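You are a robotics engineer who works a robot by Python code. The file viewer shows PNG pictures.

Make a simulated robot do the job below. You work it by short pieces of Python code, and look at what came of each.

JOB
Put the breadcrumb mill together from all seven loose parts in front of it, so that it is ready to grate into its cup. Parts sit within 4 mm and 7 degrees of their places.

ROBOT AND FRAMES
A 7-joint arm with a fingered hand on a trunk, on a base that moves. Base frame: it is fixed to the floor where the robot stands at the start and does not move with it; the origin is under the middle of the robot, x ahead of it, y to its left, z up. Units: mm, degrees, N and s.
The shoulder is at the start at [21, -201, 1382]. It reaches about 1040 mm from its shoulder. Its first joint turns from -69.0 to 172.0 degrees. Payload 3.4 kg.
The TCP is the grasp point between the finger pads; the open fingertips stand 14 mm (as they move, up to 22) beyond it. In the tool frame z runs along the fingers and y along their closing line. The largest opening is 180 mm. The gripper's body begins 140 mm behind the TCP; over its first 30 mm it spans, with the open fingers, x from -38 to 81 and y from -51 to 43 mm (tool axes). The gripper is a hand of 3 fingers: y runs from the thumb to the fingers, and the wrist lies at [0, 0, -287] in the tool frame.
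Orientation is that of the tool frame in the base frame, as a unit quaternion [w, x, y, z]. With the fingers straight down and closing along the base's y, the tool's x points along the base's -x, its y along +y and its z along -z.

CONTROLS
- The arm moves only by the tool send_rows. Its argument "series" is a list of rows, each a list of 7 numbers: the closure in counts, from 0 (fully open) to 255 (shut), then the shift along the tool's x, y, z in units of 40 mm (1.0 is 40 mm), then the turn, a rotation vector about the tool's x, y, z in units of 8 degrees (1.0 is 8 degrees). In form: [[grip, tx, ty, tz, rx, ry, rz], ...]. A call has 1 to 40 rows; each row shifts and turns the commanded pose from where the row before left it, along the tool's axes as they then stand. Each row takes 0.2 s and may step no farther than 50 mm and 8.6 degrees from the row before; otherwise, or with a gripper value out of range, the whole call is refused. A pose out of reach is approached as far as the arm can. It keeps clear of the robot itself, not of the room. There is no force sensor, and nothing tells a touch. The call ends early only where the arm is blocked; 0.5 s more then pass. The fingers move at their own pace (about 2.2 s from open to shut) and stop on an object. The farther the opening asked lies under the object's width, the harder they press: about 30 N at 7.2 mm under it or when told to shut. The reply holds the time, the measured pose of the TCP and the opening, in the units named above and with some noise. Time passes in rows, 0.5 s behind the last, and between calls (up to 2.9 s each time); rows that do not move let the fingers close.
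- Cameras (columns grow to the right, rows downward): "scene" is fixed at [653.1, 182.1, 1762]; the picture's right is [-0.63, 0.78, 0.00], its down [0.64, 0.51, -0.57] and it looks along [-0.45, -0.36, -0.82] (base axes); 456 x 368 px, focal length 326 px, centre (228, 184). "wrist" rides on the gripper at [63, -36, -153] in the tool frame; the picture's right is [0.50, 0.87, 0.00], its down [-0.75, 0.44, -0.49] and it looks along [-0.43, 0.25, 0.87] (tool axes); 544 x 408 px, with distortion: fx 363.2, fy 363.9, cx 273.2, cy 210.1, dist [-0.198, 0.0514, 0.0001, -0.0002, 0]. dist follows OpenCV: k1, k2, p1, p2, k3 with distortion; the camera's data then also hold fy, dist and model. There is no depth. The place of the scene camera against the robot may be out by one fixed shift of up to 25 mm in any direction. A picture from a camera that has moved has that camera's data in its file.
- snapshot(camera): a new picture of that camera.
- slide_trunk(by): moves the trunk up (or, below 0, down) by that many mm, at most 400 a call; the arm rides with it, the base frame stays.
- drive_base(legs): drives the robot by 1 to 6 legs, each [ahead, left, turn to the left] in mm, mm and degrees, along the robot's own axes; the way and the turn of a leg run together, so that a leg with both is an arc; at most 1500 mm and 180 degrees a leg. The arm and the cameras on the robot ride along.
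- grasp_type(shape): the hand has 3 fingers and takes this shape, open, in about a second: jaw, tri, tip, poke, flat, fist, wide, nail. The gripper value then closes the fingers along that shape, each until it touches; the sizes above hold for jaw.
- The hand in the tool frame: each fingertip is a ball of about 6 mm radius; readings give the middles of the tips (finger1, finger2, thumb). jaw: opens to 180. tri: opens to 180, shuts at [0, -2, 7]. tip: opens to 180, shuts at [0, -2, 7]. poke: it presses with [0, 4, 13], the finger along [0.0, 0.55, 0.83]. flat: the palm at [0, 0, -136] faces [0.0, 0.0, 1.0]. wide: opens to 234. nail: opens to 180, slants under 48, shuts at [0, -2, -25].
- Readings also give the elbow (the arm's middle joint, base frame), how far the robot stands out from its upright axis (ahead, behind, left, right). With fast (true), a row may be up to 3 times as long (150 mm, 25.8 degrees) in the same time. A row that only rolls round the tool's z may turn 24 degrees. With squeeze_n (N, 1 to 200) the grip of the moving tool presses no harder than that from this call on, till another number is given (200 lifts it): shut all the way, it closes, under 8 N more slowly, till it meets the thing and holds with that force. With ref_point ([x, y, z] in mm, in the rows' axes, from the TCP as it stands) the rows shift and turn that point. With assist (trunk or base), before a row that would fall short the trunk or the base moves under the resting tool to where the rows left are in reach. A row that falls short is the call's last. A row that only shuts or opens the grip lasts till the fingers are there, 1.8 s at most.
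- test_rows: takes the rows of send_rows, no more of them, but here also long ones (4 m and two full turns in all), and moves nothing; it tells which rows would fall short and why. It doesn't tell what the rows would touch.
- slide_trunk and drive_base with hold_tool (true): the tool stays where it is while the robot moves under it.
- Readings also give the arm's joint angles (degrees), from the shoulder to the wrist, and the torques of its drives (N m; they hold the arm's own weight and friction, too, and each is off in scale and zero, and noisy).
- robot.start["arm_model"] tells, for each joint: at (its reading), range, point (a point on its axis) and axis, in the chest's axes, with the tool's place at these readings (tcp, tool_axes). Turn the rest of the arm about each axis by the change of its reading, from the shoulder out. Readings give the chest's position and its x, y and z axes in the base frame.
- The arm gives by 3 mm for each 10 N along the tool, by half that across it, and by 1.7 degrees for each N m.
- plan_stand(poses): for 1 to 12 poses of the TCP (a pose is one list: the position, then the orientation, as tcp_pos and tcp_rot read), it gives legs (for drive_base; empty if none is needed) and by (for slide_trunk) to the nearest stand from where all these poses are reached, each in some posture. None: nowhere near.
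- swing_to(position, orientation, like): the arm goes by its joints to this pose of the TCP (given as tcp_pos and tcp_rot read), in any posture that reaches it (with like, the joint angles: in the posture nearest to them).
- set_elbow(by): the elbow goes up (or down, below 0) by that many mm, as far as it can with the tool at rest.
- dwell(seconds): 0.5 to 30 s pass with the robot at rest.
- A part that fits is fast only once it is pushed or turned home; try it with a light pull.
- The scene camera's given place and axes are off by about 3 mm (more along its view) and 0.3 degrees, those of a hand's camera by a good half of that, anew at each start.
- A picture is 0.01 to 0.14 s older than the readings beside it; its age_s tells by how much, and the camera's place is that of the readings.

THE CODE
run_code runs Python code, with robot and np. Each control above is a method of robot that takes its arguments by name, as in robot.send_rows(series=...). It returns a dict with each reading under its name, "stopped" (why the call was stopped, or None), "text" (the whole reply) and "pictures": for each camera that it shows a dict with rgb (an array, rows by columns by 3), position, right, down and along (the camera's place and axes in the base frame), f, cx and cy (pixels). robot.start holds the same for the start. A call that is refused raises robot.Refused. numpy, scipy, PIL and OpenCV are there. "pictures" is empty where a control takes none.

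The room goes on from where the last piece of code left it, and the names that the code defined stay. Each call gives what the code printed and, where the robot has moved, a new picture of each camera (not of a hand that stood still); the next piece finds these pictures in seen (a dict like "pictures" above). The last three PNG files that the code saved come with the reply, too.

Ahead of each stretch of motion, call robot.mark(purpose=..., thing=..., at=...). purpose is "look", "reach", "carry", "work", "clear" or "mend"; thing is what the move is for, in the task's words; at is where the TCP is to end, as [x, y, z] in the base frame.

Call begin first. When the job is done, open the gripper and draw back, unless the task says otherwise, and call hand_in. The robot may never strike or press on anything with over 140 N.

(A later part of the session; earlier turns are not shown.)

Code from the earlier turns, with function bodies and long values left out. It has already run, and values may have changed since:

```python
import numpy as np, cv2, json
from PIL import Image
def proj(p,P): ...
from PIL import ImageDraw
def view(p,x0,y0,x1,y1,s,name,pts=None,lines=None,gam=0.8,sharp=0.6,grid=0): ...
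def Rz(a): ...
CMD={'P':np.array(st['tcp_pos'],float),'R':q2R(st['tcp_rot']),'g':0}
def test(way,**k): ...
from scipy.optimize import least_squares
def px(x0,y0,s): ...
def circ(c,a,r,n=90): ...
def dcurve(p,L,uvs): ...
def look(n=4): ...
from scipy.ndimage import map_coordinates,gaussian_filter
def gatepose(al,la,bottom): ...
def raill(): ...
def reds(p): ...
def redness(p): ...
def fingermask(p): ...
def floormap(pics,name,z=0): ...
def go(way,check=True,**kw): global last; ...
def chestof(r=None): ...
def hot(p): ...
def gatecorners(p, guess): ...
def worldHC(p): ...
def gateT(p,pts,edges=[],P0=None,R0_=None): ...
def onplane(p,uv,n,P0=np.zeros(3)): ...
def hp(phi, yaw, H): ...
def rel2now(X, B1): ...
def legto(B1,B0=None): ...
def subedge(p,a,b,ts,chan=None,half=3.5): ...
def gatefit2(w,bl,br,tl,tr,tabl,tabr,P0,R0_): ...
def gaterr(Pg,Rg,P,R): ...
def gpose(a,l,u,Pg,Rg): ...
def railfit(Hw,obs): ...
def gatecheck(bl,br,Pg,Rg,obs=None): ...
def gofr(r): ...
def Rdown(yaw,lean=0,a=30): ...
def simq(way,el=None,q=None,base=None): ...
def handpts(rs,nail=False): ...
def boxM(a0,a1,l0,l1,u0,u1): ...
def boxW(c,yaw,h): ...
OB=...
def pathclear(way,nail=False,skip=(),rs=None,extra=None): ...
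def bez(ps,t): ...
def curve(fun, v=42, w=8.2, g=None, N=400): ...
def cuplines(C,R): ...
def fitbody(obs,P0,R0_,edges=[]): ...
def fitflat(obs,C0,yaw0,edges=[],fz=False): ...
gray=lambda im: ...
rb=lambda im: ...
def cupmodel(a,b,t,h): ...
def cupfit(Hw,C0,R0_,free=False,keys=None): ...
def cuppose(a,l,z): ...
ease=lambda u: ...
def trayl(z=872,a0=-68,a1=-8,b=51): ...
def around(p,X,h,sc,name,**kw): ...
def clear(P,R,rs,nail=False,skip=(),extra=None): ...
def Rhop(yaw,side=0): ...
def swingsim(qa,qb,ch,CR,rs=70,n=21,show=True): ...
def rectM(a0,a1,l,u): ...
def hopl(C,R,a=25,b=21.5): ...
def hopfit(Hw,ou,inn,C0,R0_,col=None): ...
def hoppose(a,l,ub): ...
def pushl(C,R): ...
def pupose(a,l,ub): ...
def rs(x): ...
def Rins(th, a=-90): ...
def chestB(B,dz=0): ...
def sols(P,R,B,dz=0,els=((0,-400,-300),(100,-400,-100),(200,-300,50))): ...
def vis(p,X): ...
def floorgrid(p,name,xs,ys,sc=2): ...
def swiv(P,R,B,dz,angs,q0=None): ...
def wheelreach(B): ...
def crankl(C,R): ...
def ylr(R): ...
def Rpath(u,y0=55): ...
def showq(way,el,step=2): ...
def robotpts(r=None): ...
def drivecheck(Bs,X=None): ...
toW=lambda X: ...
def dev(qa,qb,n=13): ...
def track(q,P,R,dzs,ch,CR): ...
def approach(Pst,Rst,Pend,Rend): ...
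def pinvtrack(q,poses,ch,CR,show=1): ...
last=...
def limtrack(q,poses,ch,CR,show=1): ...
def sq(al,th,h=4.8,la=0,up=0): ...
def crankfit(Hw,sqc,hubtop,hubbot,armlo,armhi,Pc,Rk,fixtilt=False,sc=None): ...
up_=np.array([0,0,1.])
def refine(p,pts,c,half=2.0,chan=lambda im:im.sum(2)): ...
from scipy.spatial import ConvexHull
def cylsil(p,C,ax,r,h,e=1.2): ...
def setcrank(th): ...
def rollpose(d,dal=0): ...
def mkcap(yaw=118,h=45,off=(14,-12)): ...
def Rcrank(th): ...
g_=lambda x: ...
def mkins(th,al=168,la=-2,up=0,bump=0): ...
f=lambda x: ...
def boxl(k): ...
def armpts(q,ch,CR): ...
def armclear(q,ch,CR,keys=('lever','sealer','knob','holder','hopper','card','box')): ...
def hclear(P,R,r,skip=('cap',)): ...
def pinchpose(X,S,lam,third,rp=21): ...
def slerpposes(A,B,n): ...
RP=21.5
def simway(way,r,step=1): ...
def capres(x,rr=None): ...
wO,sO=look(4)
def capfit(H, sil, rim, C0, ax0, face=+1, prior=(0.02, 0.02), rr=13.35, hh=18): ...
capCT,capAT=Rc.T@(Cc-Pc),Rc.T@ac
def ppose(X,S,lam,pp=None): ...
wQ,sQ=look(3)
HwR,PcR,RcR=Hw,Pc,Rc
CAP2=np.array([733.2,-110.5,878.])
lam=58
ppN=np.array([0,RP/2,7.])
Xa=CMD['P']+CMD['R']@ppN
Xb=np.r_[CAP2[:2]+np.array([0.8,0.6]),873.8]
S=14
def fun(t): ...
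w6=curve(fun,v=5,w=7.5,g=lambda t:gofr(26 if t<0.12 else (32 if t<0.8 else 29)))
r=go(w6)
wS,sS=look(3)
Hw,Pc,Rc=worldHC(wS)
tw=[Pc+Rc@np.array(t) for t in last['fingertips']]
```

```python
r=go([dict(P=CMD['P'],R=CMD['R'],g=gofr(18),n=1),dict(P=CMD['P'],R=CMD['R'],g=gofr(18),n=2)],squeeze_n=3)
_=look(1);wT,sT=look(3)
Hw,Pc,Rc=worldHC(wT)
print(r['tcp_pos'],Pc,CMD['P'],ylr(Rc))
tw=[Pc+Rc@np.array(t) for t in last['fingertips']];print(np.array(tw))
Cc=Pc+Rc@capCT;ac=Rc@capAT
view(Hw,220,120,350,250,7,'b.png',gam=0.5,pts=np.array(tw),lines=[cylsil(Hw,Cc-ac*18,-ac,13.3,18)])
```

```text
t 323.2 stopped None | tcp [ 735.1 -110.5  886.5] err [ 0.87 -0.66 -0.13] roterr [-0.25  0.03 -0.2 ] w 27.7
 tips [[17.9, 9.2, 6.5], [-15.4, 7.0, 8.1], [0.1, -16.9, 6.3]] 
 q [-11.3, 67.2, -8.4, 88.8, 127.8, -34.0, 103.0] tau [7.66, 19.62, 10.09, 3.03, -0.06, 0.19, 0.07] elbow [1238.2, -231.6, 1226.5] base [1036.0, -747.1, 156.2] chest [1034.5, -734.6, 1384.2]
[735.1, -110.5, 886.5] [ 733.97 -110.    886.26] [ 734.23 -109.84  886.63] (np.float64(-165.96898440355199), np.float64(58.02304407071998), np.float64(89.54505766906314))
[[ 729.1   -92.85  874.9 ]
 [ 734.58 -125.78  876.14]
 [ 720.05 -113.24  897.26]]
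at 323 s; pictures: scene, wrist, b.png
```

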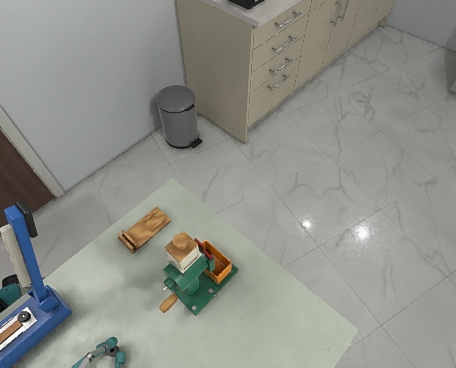

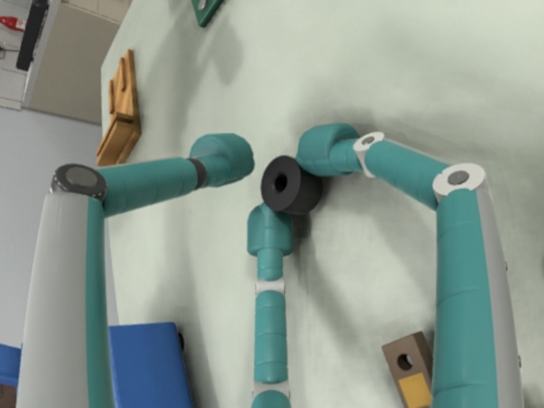

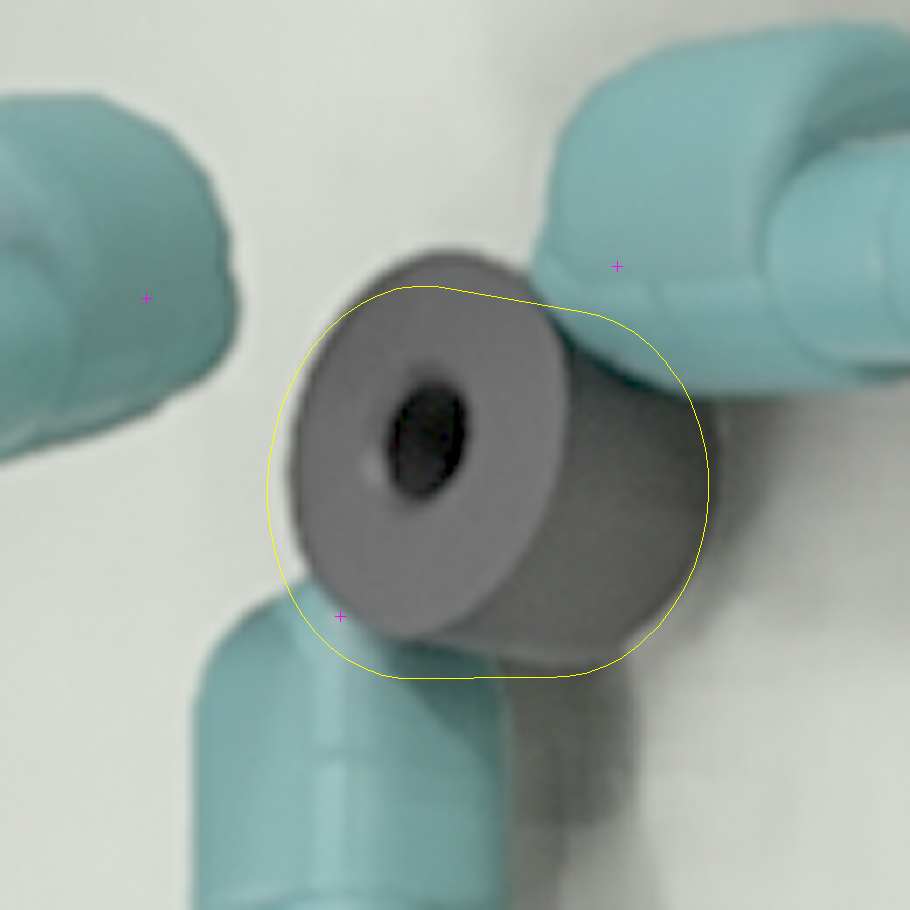

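```python
m=px(220,120,7)
oT=refine(Hw,[m(*p) for p in [(450,247),(385,270),(320,345),(290,450),(300,545),(345,610),(570,665),(640,635),(695,560),(718,460)]],np.array(m(490,460)),1.3)
rimT=np.array([m(*p) for p in [(562,340),(569,400),(555,490),(515,575),(450,630)]])
Cc,ac=capfit(Hw,oT,rimT,CAP2+[-1,0,2],up_,prior=(0.1,0.02));print(Cc,ac)
capCT,capAT=Rc.T@(Cc-Pc),Rc.T@ac;print('in tool',capCT,capAT)
tp=np.array(last['fingertips']);ppT=(tp[0]+tp[1])/2;print('pinch in tool',ppT,'pinch from hole face',(capCT-ppT)@capAT,'off axis',np.linalg.norm(np.cross(capCT-ppT,capAT)))
X0=CMD['P']+CMD['R']@ppT;print(X0)
site=np.array([724,-112,880.]);S2=13
def fun(t):
    X=X0+(site-X0)*t;X[2]+=7*np.sin(np.pi*t)**0.6
    return ppose(X,S+(S2-S)*t,lam+(-22-lam)*t)
w7=curve(fun,v=18,w=7);simway(w7,18,30)
B=(w7[-1]['P'],w7[-1]['R']);Cc=B[0]+B[1]@capCT;ac=B[1]@capAT;print('axis',ac,'lowest',circ(Cc-ac*18,ac,13.35)[:,2].min(),hclear(*B,23))
```

```text
res [ 0.6  0.3 -0.2 -0.5 -0.1  0.1  0.5 -0.2 -0.2 -0.6 -0.7  0.1  0.5 -0.2 -1.  -0.1  0.   0.   0.1  0.1]
[ 731.56 -110.07  880.02] [0.05 0.08 1.  ]
in tool [0.55 4.04 5.3 ] [ 0.06 -0.81 -0.58]
pinch in tool [1.25 8.1  7.3 ] pinch from hole face 4.407940206522755 off axis 1.2219847302841718
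[ 732.09 -109.09  875.89]
0 [ 732. -110.  890.] [ -6.  73. -18.  93. 120. -30. 115.] [1225. -209. 1260.] [('cap', -5), ('table', 11), ('holder', 26)] [('holder', 128), ('card', 167)]
11 [ 714. -116.  884.] [  51.   41.  -59.   71.   57. -105.  166.] [ 960. -238. 1201.] [('cap', -4), ('table', 4), ('shaft', 15)] [('lever', 28), ('knob', 55)]
axis [-0.96 -0.16  0.24] lowest 863.1107930884566 [('table', 2), ('shaft', 15), ('khub', 30)]
at 323 s; pictures: none, as the robot has not moved
```

```python
robot.mark(purpose='mend',thing='black cap',at=[round(float(x)) for x in w7[-1]['P']])
r=go(w7)
_=look(1);wU,sU=look(3)
Hw,Pc,Rc=worldHC(wU)
print(r['tcp_pos'],Pc,CMD['P'],ylr(Rc))
tw=[Pc+Rc@np.array(t) for t in last['fingertips']];print(np.array(tw))
Cc=Pc+Rc@capCT;ac=Rc@capAT;print('axis',ac,'lowest',circ(Cc-ac*18,ac,13.35)[:,2].min())
view(Hw,220,120,350,250,7,'b.png',gam=0.5,pts=np.array(tw),lines=[cylsil(Hw,Cc-ac*18,-ac,13.3,18)])
around(sU,Cc,28,16,'c.png',pts=np.array(tw))
```

```text
t 326.4 stopped None | tcp [ 713.9 -116.4  884.4] err [-0.4  -0.88  0.67] roterr [-0.37 -0.2   0.08] w 27.6
 tips [[17.9, 9.2, 6.5], [-15.4, 7.0, 8.1], [0.1, -16.9, 6.3]] 
 q [50.5, 41.1, -58.3, 71.7, 56.7, -105.5, 166.5] tau [20.35, 6.67, 8.6, 3.48, -1.01, -0.19, 0.08] elbow [962.9, -236.9, 1199.3] base [1036.0, -747.0, 156.2] chest [1031.2, -736.2, 1383.7]
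[713.9, -116.4, 884.4] [ 712.65 -116.7   885.25] [ 714.3  -115.52  883.73] (np.float64(12.147951296315233), np.float64(22.06198592237511), np.float64(-88.95961231002676))
[[ 719.27  -96.8   882.56]
 [ 725.43 -129.57  880.48]
 [ 699.69 -119.7   873.07]]
axis [-0.96 -0.16  0.24] lowest 864.6520927098388
c.png origin 85 315 scale 16
at 326 s; pictures: scene, wrist, b.png, c.png
```

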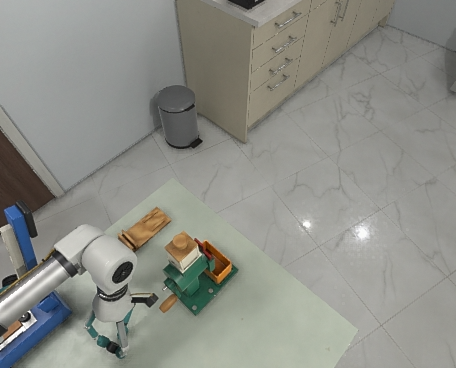

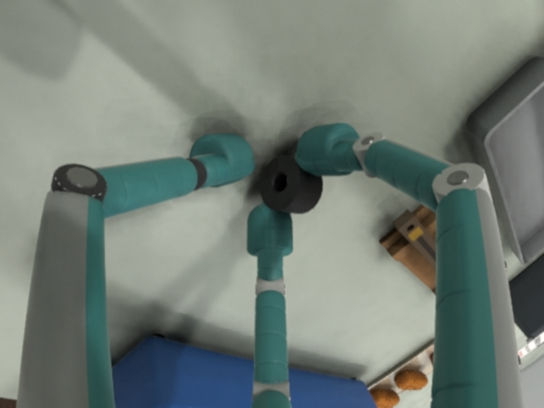

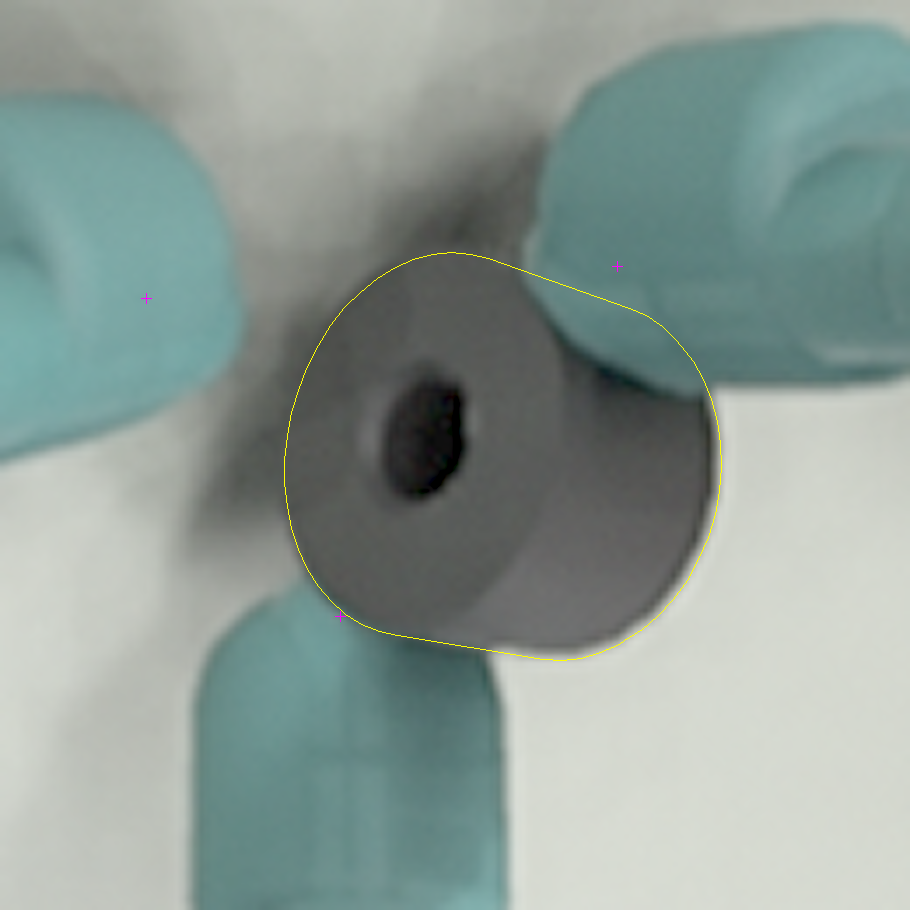

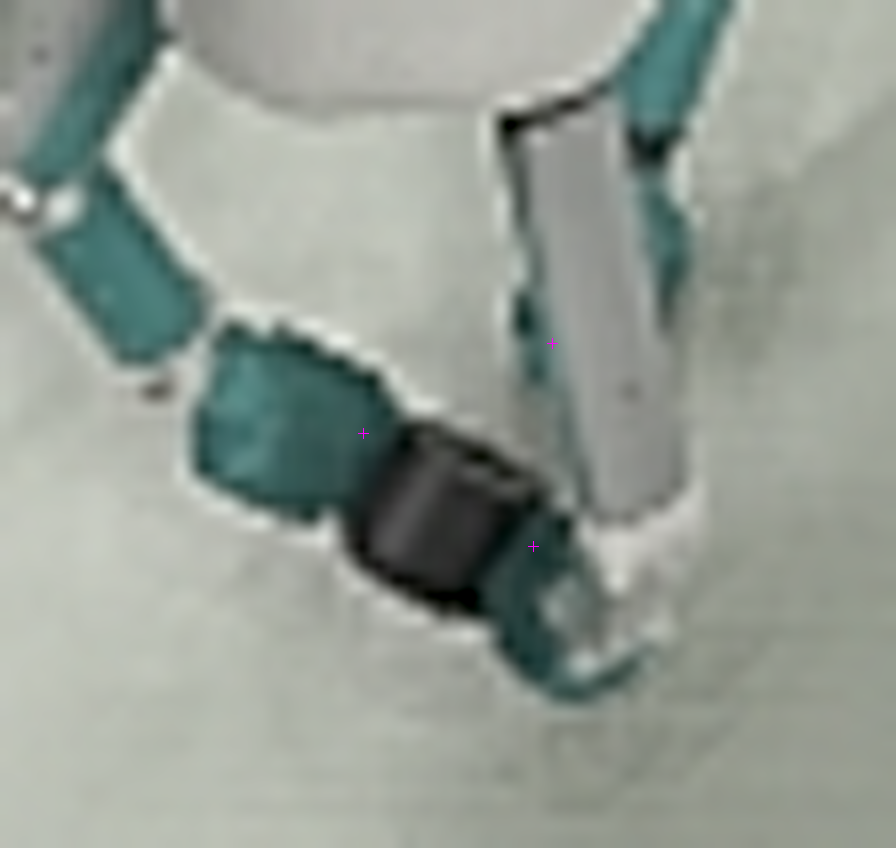

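```python
dS=np.array([np.cos(np.radians(S2)),np.sin(np.radians(S2)),0]);Pn,Rn=CMD['P'].copy(),CMD['R'].copy()
r=go([dict(P=Pn-dS*1.5-up_*1.0,R=Rn,n=1),dict(P=Pn-dS*3.5-up_*1.2,R=Rn,g=gofr(21),n=1),dict(P=Pn-dS*5-up_*0.5,R=Rn,g=gofr(24),n=1),dict(P=Pn-dS*5,R=Rn,n=2)])
_=look(1);wV,sV=look(3)
Hw,Pc,Rc=worldHC(wV)
print(r['tcp_pos'],Pc,CMD['P'],ylr(Rc))
tw=[Pc+Rc@np.array(t) for t in last['fingertips']];print(np.array(tw))
view(Hw,220,120,350,250,7,'b.png',gam=0.5,pts=np.array(tw))
around(sV,Cc,28,16,'c.png',pts=np.array(tw))
```

```text
t 328.2 stopped None | tcp [ 710.7 -117.2  882.4] err [ 1.27 -0.55 -1.33] roterr [-0.17 -0.1   0.28] w 35.1
 tips [[20.8, 11.2, 7.9], [-20.8, 11.7, 7.1], [0.1, -24.2, 7.4]] 
 q [50.8, 40.3, -58.5, 70.8, 56.4, -105.3, 166.4] tau [19.89, 6.09, 8.64, 3.51, -0.8, -0.07, 0.1] elbow [956.8, -241.0, 1199.9] base [1036.0, -747.1, 156.2] chest [1031.5, -736.2, 1383.7]
[710.7, -117.2, 882.4] [ 707.82 -118.79  883.17] [ 709.43 -116.65  883.73] (np.float64(12.419763201097343), np.float64(22.097924674187038), np.float64(-89.31057711623025))
[[ 716.13  -95.53  879.97]
 [ 725.69 -136.01  881.08]
 [ 688.69 -123.21  867.21]]
c.png origin 85 315 scale 16
at 328 s; pictures: scene, wrist, b.png, c.png
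```

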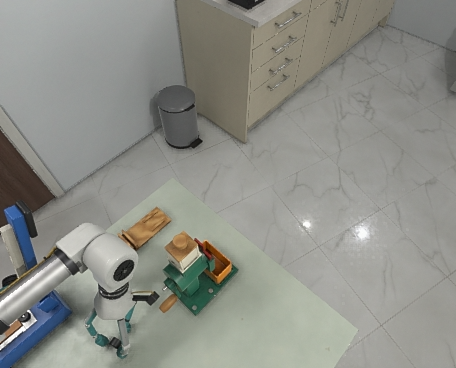

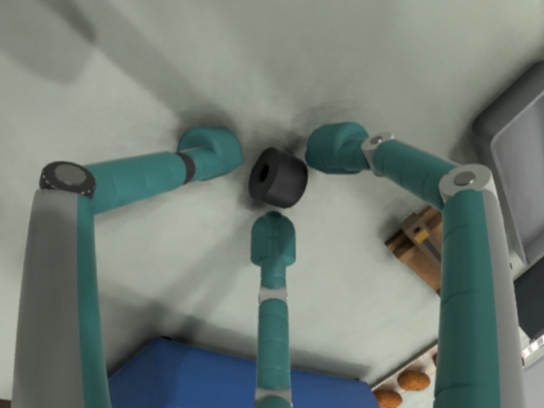

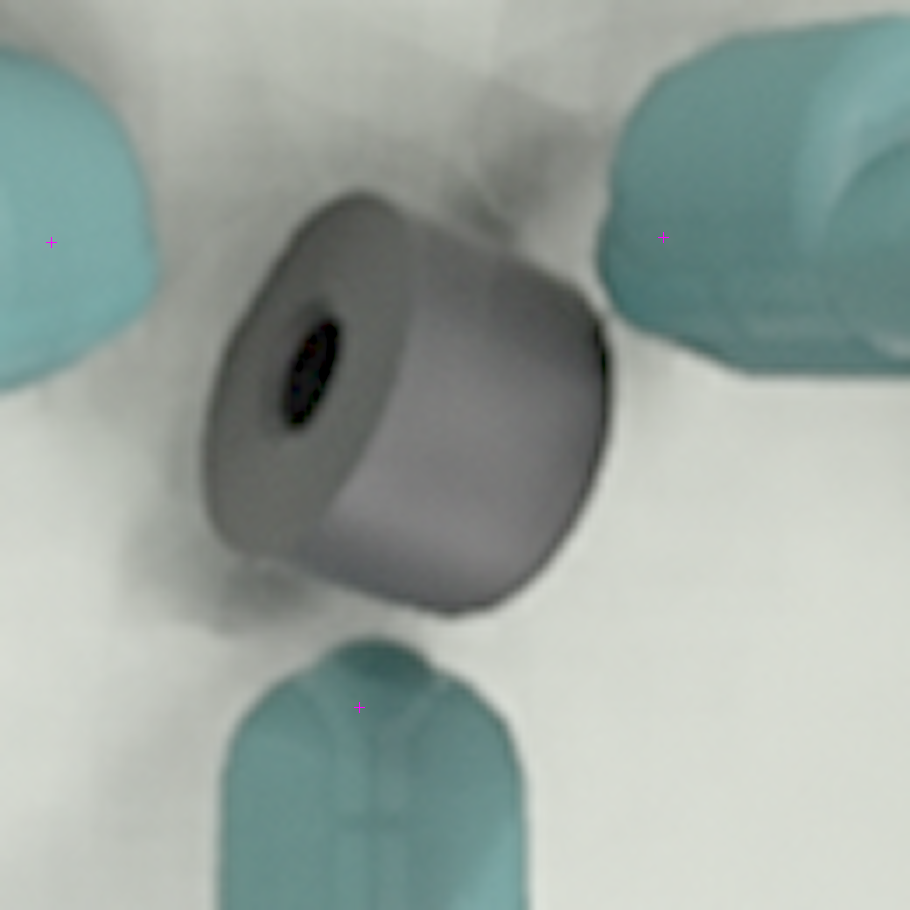

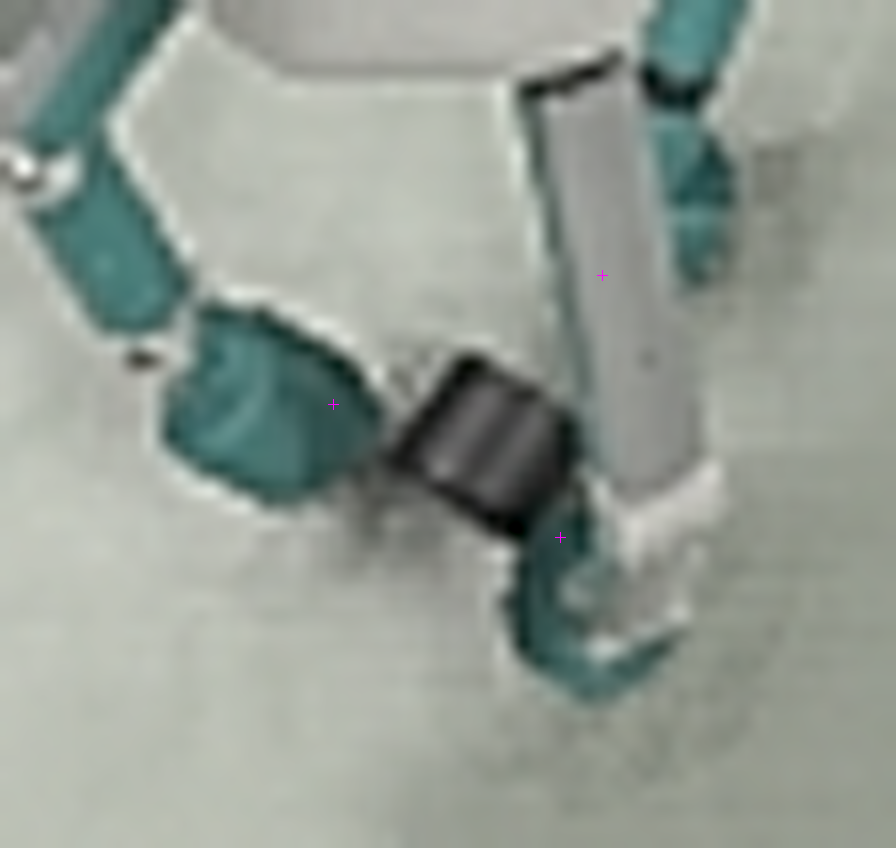

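```python
HwV,PcV,RcV=Hw,Pc,Rc
m=px(220,120,7)
oV=refine(Hw,[m(*p) for p in [(360,190),(310,220),(250,305),(210,400),(203,490),(235,550),(350,590),(450,617),(515,590),(575,515),(608,430),(612,350),(540,272),(440,222)]],np.array(m(405,405)),1.3)
rimV=np.array([m(*p) for p in [(415,270),(402,360),(365,450),(315,530)]])
def sidefit(H,sil,rim,X0,yaw0,face=1,zfix=True,rr=13.35,hh=18):
    def pose(x):
        a=np.array([np.cos(np.radians(x[2])),np.sin(np.radians(x[2])),0]);return np.array([x[0],x[1],860+rr+x[3]])+a*hh/2,a
    def rs(x):
        C,a=pose(x);o=[dcurve(H,cylsil(H,C-a*hh,-a,rr,hh,e=0.9),np.array(sil))]
        if len(rim): o.append(dcurve(H,circ(C if face>0 else C-a*hh,a,rr-0.3 if face>0 else rr-0.6),np.array(rim)))
        return np.r_[np.concatenate(o),x[3]*(3 if zfix else 0.02)]
    s_=least_squares(rs,[X0[0],X0[1],yaw0,0],loss='soft_l1',f_scale=.5);print(s_.x.round(2),'res',s_.fun.round(1));return s_.x
for zf in(True,False):
    for rr,hh in((13.35,18),(13,17),(13,18)): x=sidefit(Hw,oV,rimV,[716,-116],193,zfix=zf,rr=rr,hh=hh)
x=sidefit(Hw,oV,rimV,[716,-116],193)
a=np.array([np.cos(np.radians(x[2])),np.sin(np.radians(x[2])),0]);Cm=np.array([x[0],x[1],873.35])
_,s2=look(4)
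around(s2,Cm,20,22,'c.png',lines=[cylsil(s2,Cm-a*9,-a,13.35,18)])
w_,_=look(2);view(worldHC(w_)[0],220,120,350,250,7,'b.png',gam=0.5,lines=[cylsil(Hw,Cm-a*9,-a,13.35,18)])
```

```text
[ 715.44 -117.76  192.26   -0.08] res [ 0.3 -1.  -2.5 -1.4 -0.6 -0.2 -0.   0.  -0.4 -0.4 -0.1 -0.1 -0.6 -0.3 -0.3  1.   1.7  0.4 -0.3]
[ 715.61 -117.8   192.32    0.11] res [ 1.4  0.3 -1.2 -0.1  0.7  0.8  0.7  0.9  0.8  0.9  1.2  1.2  0.1  0.4 -0.   1.5  2.2  0.6  0.3]
[ 715.81 -117.78  192.01    0.03] res [ 1.1 -0.2 -1.8 -0.7  0.2  0.7  0.7  0.6 -0.  -0.2  0.1  0.3  0.2  0.4 -0.4  1.   1.6  0.   0.1]
[ 717.11 -118.32  192.19   -1.99] res [ 0.8 -0.4 -2.  -0.9 -0.   0.2  0.3  0.3 -0.1 -0.1  0.2  0.3 -0.2  0.1 -0.2  1.2  1.9  0.5 -0. ]
[ 713.19 -116.92  192.61    3.2 ] res [ 0.8 -0.3 -1.7 -0.6  0.1  0.   0.   0.2 -0.1  0.1  0.4  0.4 -0.5 -0.1  0.   1.5  2.3  1.   0.1]
[ 715.06 -117.54  191.99    0.94] res [ 0.9 -0.4 -2.1 -1.  -0.1  0.4  0.5  0.4 -0.2 -0.3 -0.   0.1  0.   0.2 -0.4  0.9  1.6  0.1  0. ]
[ 715.44 -117.76  192.26   -0.08] res [ 0.3 -1.  -2.5 -1.4 -0.6 -0.2 -0.   0.  -0.4 -0.4 -0.1 -0.1 -0.6 -0.3 -0.3  1.   1.7  0.4 -0.3]
c.png origin 94 321 scale 22
at 328 s; pictures: c.png, b.png
```

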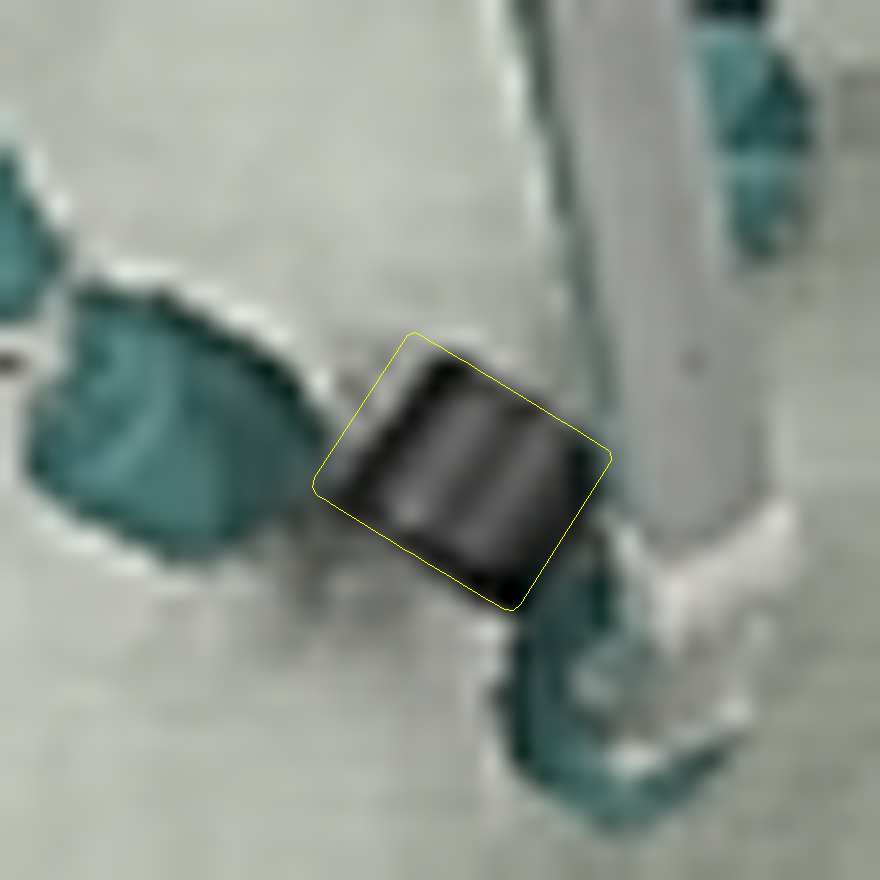

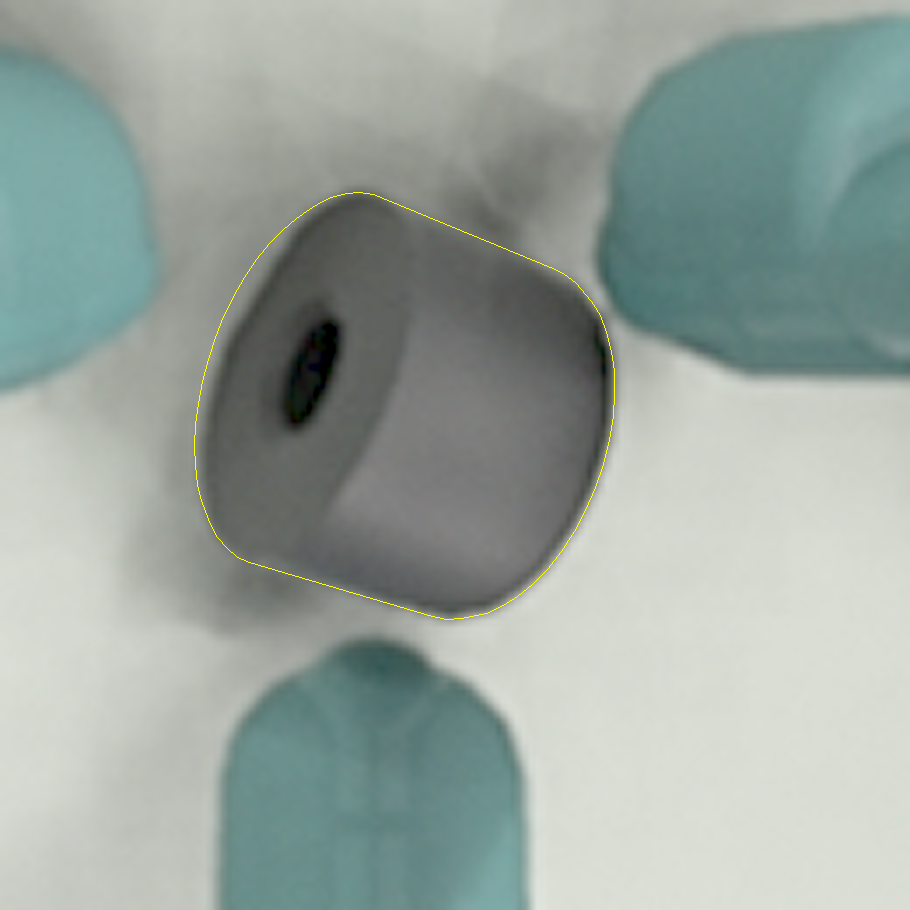

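```python
S=12.3;lam=58;dS=np.array([np.cos(np.radians(S)),np.sin(np.radians(S)),0])
CM=np.array([716.8,-117.2,872.3]);OB['cap']=(CM,Rz(S),np.array([9,13,13.]))
Xa=CMD['P']+CMD['R']@ppN;Xb=CM+dS*4.3+up_*0.5;print(Xa,Xb)
def fun(t):
    s=np.clip(t/0.6,0,1);s=s*s*(3-2*s)
    X=Xa+(Xb-Xa)*s;X[2]=Xa[2]+(Xb[2]-Xa[2])*t+10*np.sin(np.pi*t)**0.7
    u=min(1,t/0.93)
    return pinchpose(X,S2+(S-S2)*u,-22+(lam+22)*u,'thumb',RP)
w8=curve(fun,v=5,w=7.5,g=lambda t:gofr(26 if t<0.12 else (29 if t<0.8 else 27)));print(len(w8));simway(w8,27,3)
robot.mark(purpose='reach',thing='black cap',at=[round(float(x)) for x in w8[-1]['P']])
r=go(w8)
_=look(1);wW,sW=look(3)
Hw,Pc,Rc=worldHC(wW)
print(r['tcp_pos'],Pc,CMD['P'],ylr(Rc))
tw=[Pc+Rc@np.array(t) for t in last['fingertips']];print(np.array(tw))
view(Hw,220,120,350,250,7,'b.png',gam=0.5,pts=np.array(tw),lines=[cylsil(Hw,CM+dS*9,dS,13.3,18)])
around(sW,CM,28,16,'c.png',pts=np.array(tw))
```

```text
[ 721.69 -113.82  881.27] [ 721.   -116.28  872.8 ]
12
0 [ 710. -117.  888.] [  47.   45.  -55.   77.   58. -101.  167.] [ 989. -227. 1202.] [('cap', 1), ('table', 7), ('shaft', 28)] [('lever', 34), ('knob', 79)]
3 [ 712. -117.  896.] [ 33.  60. -43.  94.  66. -80. 168.] [1096. -203. 1218.] [('cap', 3), ('table', 20), ('khandle', 70)] [('lever', 63), ('knob', 184)]
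6 [ 715. -118.  897.] [ 14.  72. -33. 101.  78. -50. 161.] [1181. -199. 1257.] [('cap', 3), ('table', 18), ('holder', 69)] [('lever', 113), ('sealer', 207)]
9 [ 719. -117.  893.] [ -4.  74. -20.  96. 112. -27. 126.] [1220. -208. 1264.] [('cap', 3), ('table', 10), ('holder', 40)] [('holder', 136), ('lever', 174)]
11 [ 721. -116.  886.] [-11.  65.  -8.  90. 123. -32. 107.] [1232. -233. 1217.] [('table', 2), ('cap', 3), ('holder', 23)] [('holder', 96), ('card', 157)]
t 331.7 stopped None | tcp [ 722.5 -116.8  884. ] err [ 1.26 -0.57 -1.63] roterr [-0.38 -0.14 -0.12] w 40.3
 tips [[24.5, 13.6, 6.9], [-22.6, 13.5, 6.9], [0.3, -28.2, 7.5]] 
 q [-9.2, 68.9, -12.9, 91.3, 127.7, -28.7, 106.0] tau [7.69, 19.17, 9.59, 3.03, -0.21, 0.21, 0.11] elbow [1230.7, -221.1, 1231.5] base [1036.1, -747.1, 156.2] chest [1035.8, -735.1, 1381.7]
[722.5, -116.8, 884.0] [ 722.33 -116.8   884.82] [ 721.24 -116.23  885.63] (np.float64(-167.62542524691125), np.float64(57.915089884024546), np.float64(89.47859160222467))
[[ 718.57  -92.67  869.44]
 [ 728.39 -138.74  869.89]
 [ 701.38 -120.83  904.72]]
c.png origin 86 314 scale 16
at 332 s; pictures: scene, wrist, b.png, c.png
```

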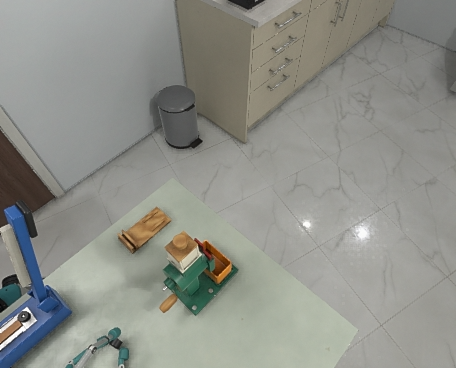

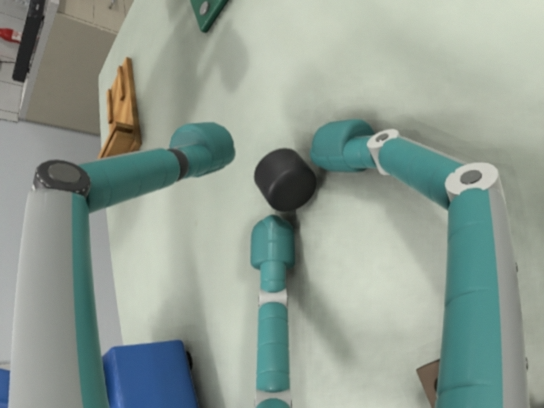

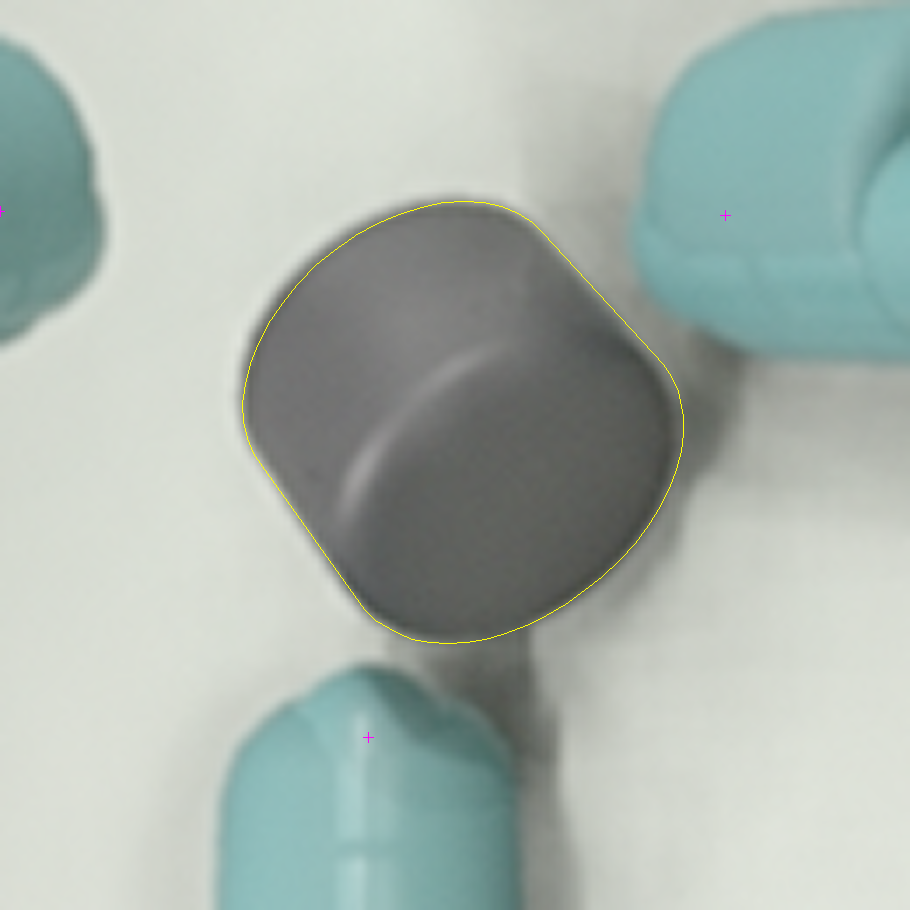

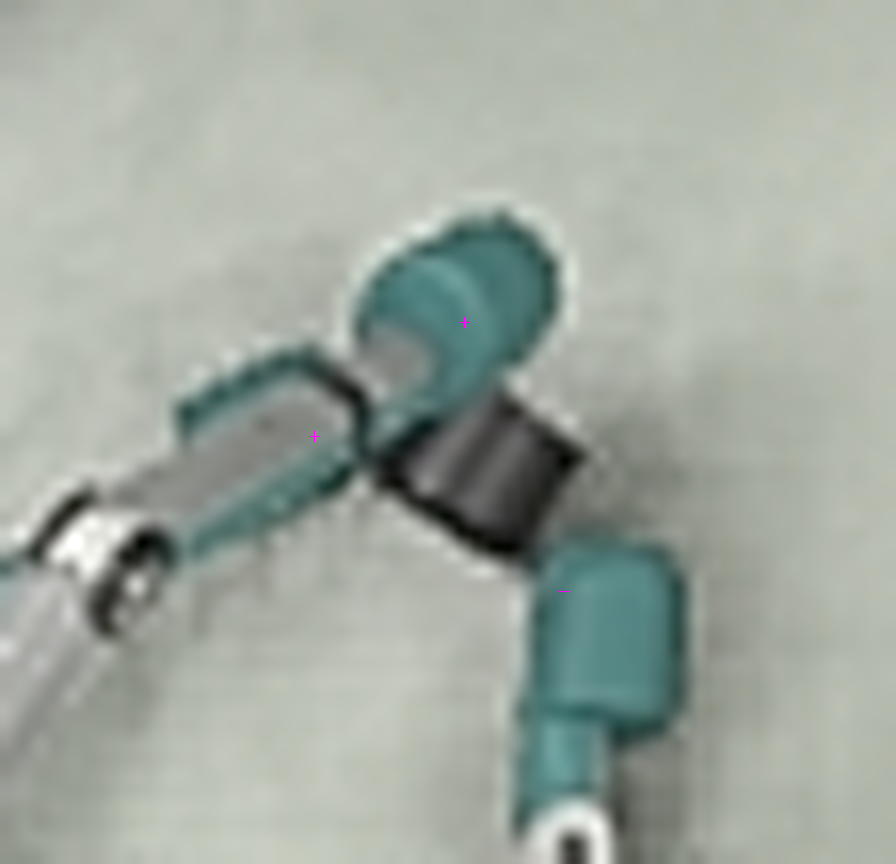

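```python
HwW,PcW,RcW=Hw,Pc,Rc
Pn=CMD['P']-dS*1.8;Rn=CMD['R'].copy()
r=go([dict(P=Pn,R=Rn,g=gofr(24),n=1),dict(P=Pn,R=Rn,n=1),dict(P=Pn,R=Rn,g=gofr(18.5),n=1),dict(P=Pn,R=Rn,n=2)],squeeze_n=3)
_=look(1);wX,sX=look(3)
Hw,Pc,Rc=worldHC(wX)
print(r['tcp_pos'],Pc,CMD['P'],ylr(Rc))
tw=[Pc+Rc@np.array(t) for t in last['fingertips']];print(np.array(tw))
view(Hw,220,120,350,250,7,'b.png',gam=0.5,pts=np.array(tw),lines=[cylsil(Hw,CM+dS*9,dS,13.3,18)])
around(sX,CM,28,16,'c.png',pts=np.array(tw))
```

```text
t 333.2 stopped None | tcp [ 719.3 -117.3  884.8] err [-0.18 -0.68 -0.83] roterr [-0.48 -0.11  0.04] w 27.7
 tips [[18.8, 8.0, 7.3], [-16.6, 8.0, 6.2], [-0.9, -16.4, 6.6]] 
 q [-8.5, 68.9, -13.5, 91.4, 127.1, -28.6, 106.6] tau [7.54, 19.37, 9.98, 2.74, -0.15, 0.23, 0.15] elbow [1229.2, -222.0, 1233.4] base [1036.0, -747.1, 156.2] chest [1035.7, -735.2, 1381.7]
[719.3, -117.3, 884.8] [ 718.49 -115.63  886.8 ] [ 719.48 -116.62  885.63] (np.float64(-167.6650411673757), np.float64(57.9077532493967), np.float64(89.48296551531648))
[[ 712.69  -97.73  876.  ]
 [ 720.99 -132.15  876.85]
 [ 704.67 -119.42  897.19]]
c.png origin 86 314 scale 16
at 333 s; pictures: scene, wrist, b.png, c.png
```

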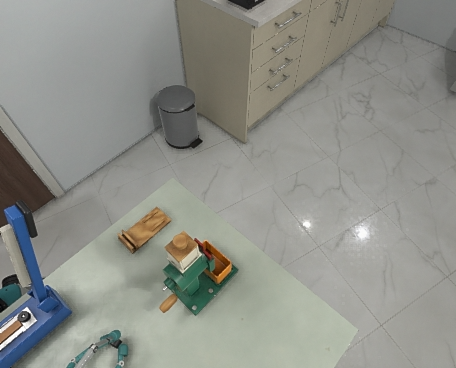

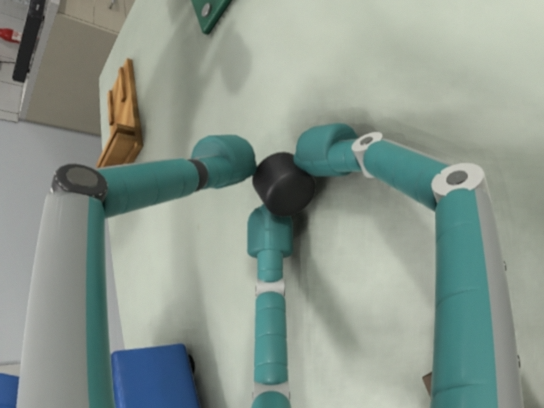

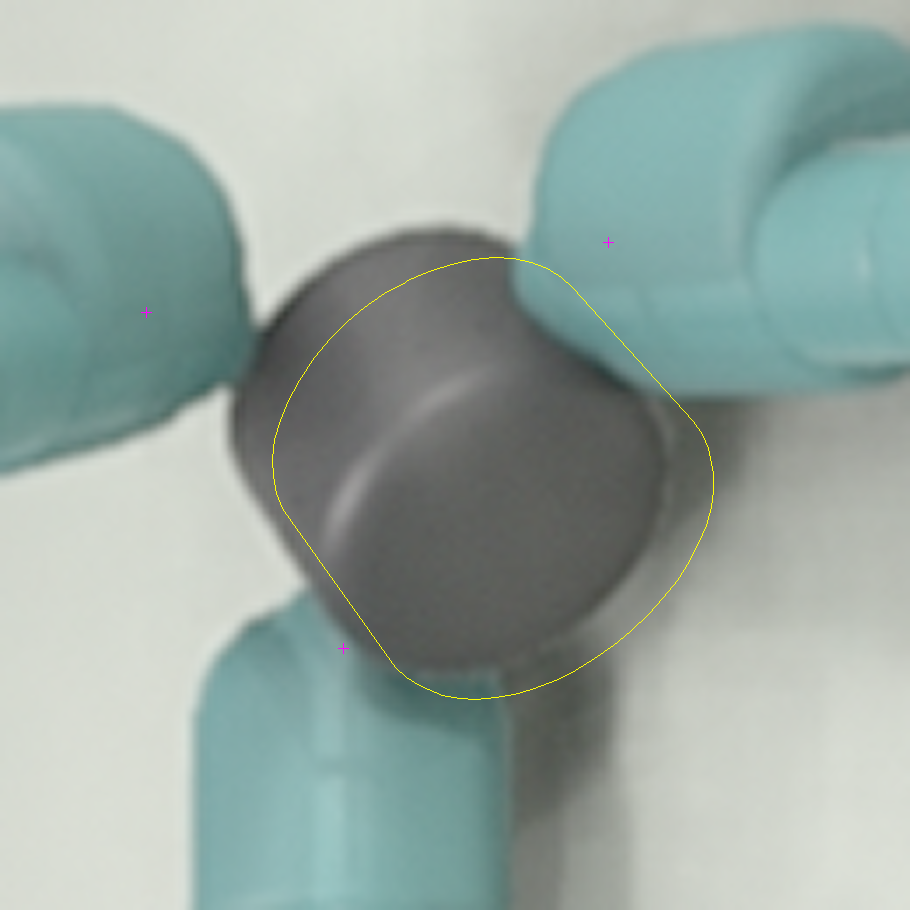

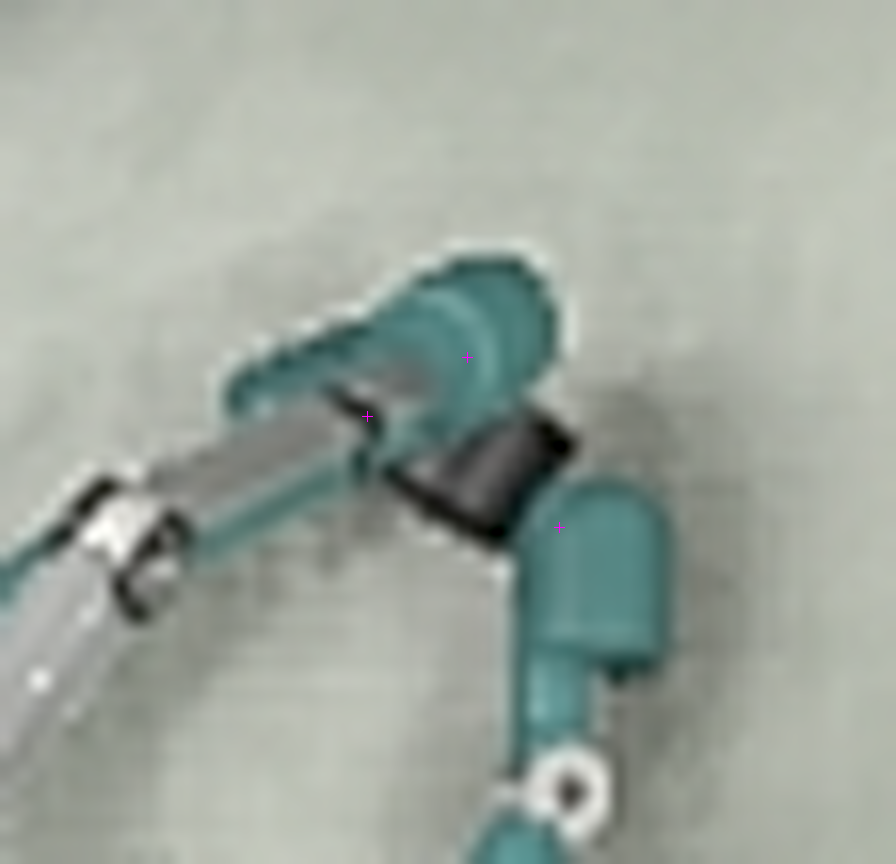

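```python
HwX,PcX,RcX=Hw,Pc,Rc
m=px(220,120,7)
def trace(H,Q0,skip=lambda q:False,half=2.0,n=60,minc=12):
    # follow the model outline Q0 (px) and find the strongest dark-to-bright edge along its normal
    im=H['rgb'].astype(float).mean(2);d=np.r_[0,np.cumsum(np.linalg.norm(np.diff(Q0,axis=0),axis=1))];c=Q0.mean(0);o=[]
    at=lambda s:np.array([np.interp(s%d[-1],d,Q0[:,0]),np.interp(s%d[-1],d,Q0[:,1])])
    for s in np.linspace(0,d[-1],n,endpoint=False):
        q=at(s);t=at(s+1.5)-at(s-1.5);nr=np.array([t[1],-t[0]]);nr/=np.linalg.norm(nr);nr*=np.sign(nr@(q-c))
        if skip(q): continue
        u=np.arange(-half,half+.01,.1);v=map_coordinates(im,[q[1]+u*nr[1],q[0]+u*nr[0]],order=3);g=np.gradient(v,u);i=g.argmax()
        if g[i]<minc or i<3 or i>len(u)-4: continue
        w_=np.clip(g-0.5*g[i],0,None);o.append(q+nr*(w_*u).sum()/w_.sum())
    return np.array(o)
def capsil(H,C,a,rr=13.3,hh=18,e=1.5):
    X=np.vstack([circ(C,a,rr-0.4,48),circ(C-a*0.4,a,rr,48),circ(C-a*(hh-e),a,rr,48),circ(C-a*(hh-e*.3),a,rr-e*.3,48),circ(C-a*hh,a,rr-e,48)])
    Q=proj(H,X);h_=ConvexHull(Q).vertices;return X[np.r_[h_,h_[0]]]
def capfit2(H,pts,C0,a0,pr=(0.02,0.02),fixpitch=False,depth=None,**k):
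    u=np.cross(up_,a0);u/=np.linalg.norm(u);v=np.cross(a0,u)
    def pose(x):
        a=a0+np.radians(x[3])*u+np.radians(x[4])*v;a/=np.linalg.norm(a);return C0-a0*9+x[:3]+a*9,a
    f=lambda x:np.r_[dcurve(H,capsil(H,*pose(x),**k),pts),x[:3]*pr[0],x[3]*pr[1],x[4]*(5 if fixpitch else pr[1])]
    s_=least_squares(f,np.zeros(5),loss='soft_l1',f_scale=.3);C,a=pose(s_.x)
    print('rms',np.sqrt((s_.fun[:len(pts)]**2).mean()).round(2),'n',len(pts),'centre',(C-a*9).round(2),'yaw',np.degrees(np.arctan2(a[1],a[0])).round(1)%360,'pitch',np.degrees(np.arcsin(a[2])).round(1));return C,a
C0=CM-dS*9;a0=-dS
pW=trace(HwW,proj(HwW,capsil(HwW,C0,a0)),skip=lambda q:q[0]>303 and q[1]>183)
for k in(dict(rr=13.3,hh=18),dict(rr=13,hh=18),dict(rr=13,hh=17),dict(rr=13.3,hh=17.5)):
    print(k);capfit2(HwW,pW,C0,a0,**k);capfit2(HwW,pW,C0,a0,fixpitch=True,**k)
# upright reference pictures for the size
for H_,C_ in((worldHC(wO)[0],[718.1,-236,878]),(worldHC(wS)[0],[732.5,-111.3,878])):
    C_=np.array(C_,float);p_=trace(H_,proj(H_,capsil(H_,C_,up_)),half=2.5)
    s_=least_squares(lambda x:dcurve(H_,capsil(H_,np.array([x[0],x[1],860+x[3]]),up_,x[2],x[3]),p_),[*C_[:2],13.3,18],loss='soft_l1',f_scale=.3);print(len(p_),s_.x.round(2),s_.fun.std().round(2))
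C1=C0+np.array([-2.3,0,2.6])
sk=lambda q:(q[0]<258.5 and q[1]<176) or (q[0]>292 and q[1]<178)
pX=trace(HwX,proj(HwX,capsil(HwX,C1,a0)),skip=sk,half=3.5,minc=6)
CX,aX=capfit2(HwX,pX,C1,a0)
pX=trace(HwX,proj(HwX,capsil(HwX,CX,aX)),skip=sk,minc=6)
CX,aX=capfit2(HwX,pX,C1,a0);capfit2(HwX,pX,C1,a0,fixpitch=True)
def showpts(H,pts,name,lines=None,box=(235,135,335,230),sc=9):
    view(H,*box,sc,name,gam=0.5,lines=lines);im=Image.open(name);d=ImageDraw.Draw(im)
    for q in pts: x,y=(q[0]-box[0]+.5)*sc,(q[1]-box[1]+.5)*sc;d.ellipse([x-2,y-2,x+2,y+2],fill=(255,0,0))
    im.save(name)
showpts(HwX,pX,'a.png',[capsil(HwX,CX,aX),circ(CX-aX*17.6,aX,12.8)]);showpts(HwW,pW,'b.png',[capsil(HwW,C0,a0),circ(C0-a0*17.6,a0,12.8)])
```

```text
{'rr': 13.3, 'hh': 18}
rms 0.18 n 47 centre [ 716.61 -117.32  872.65] yaw 193.8 pitch -6.2
rms 0.48 n 47 centre [ 716.44 -117.38  872.63] yaw 191.1 pitch -0.0
{'rr': 13, 'hh': 18}
rms 0.14 n 47 centre [ 718.52 -115.69  874.98] yaw 193.3 pitch -5.3
rms 0.39 n 47 centre [ 718.45 -115.68  875.03] yaw 191.0 pitch -0.0
{'rr': 13, 'hh': 17}
rms 0.28 n 47 centre [ 719.92 -114.72  876.31] yaw 194.6 pitch -7.7
rms 0.64 n 47 centre [ 719.62 -114.88  876.12] yaw 191.7 pitch -0.0
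{'rr': 13.3, 'hh': 17.5}
rms 0.26 n 47 centre [ 717.31 -116.84  873.32] yaw 194.4 pitch -7.4
rms 0.6 n 47 centre [ 717.04 -116.97  873.19] yaw 191.6 pitch -0.0
44 [ 718.05 -236.2    13.2    18.48] 0.13
48 [ 733.59 -111.61   13.27   18.5 ] 0.13
rms 0.4 n 37 centre [ 715.34 -116.73  876.38] yaw 195.4 pitch -7.9
rms 0.24 n 38 centre [ 715.28 -116.77  876.34] yaw 195.2 pitch -7.8
rms 0.59 n 38 centre [ 716.14 -115.98  877.27] yaw 191.4 pitch -0.0
at 333 s; pictures: a.png, b.png
```

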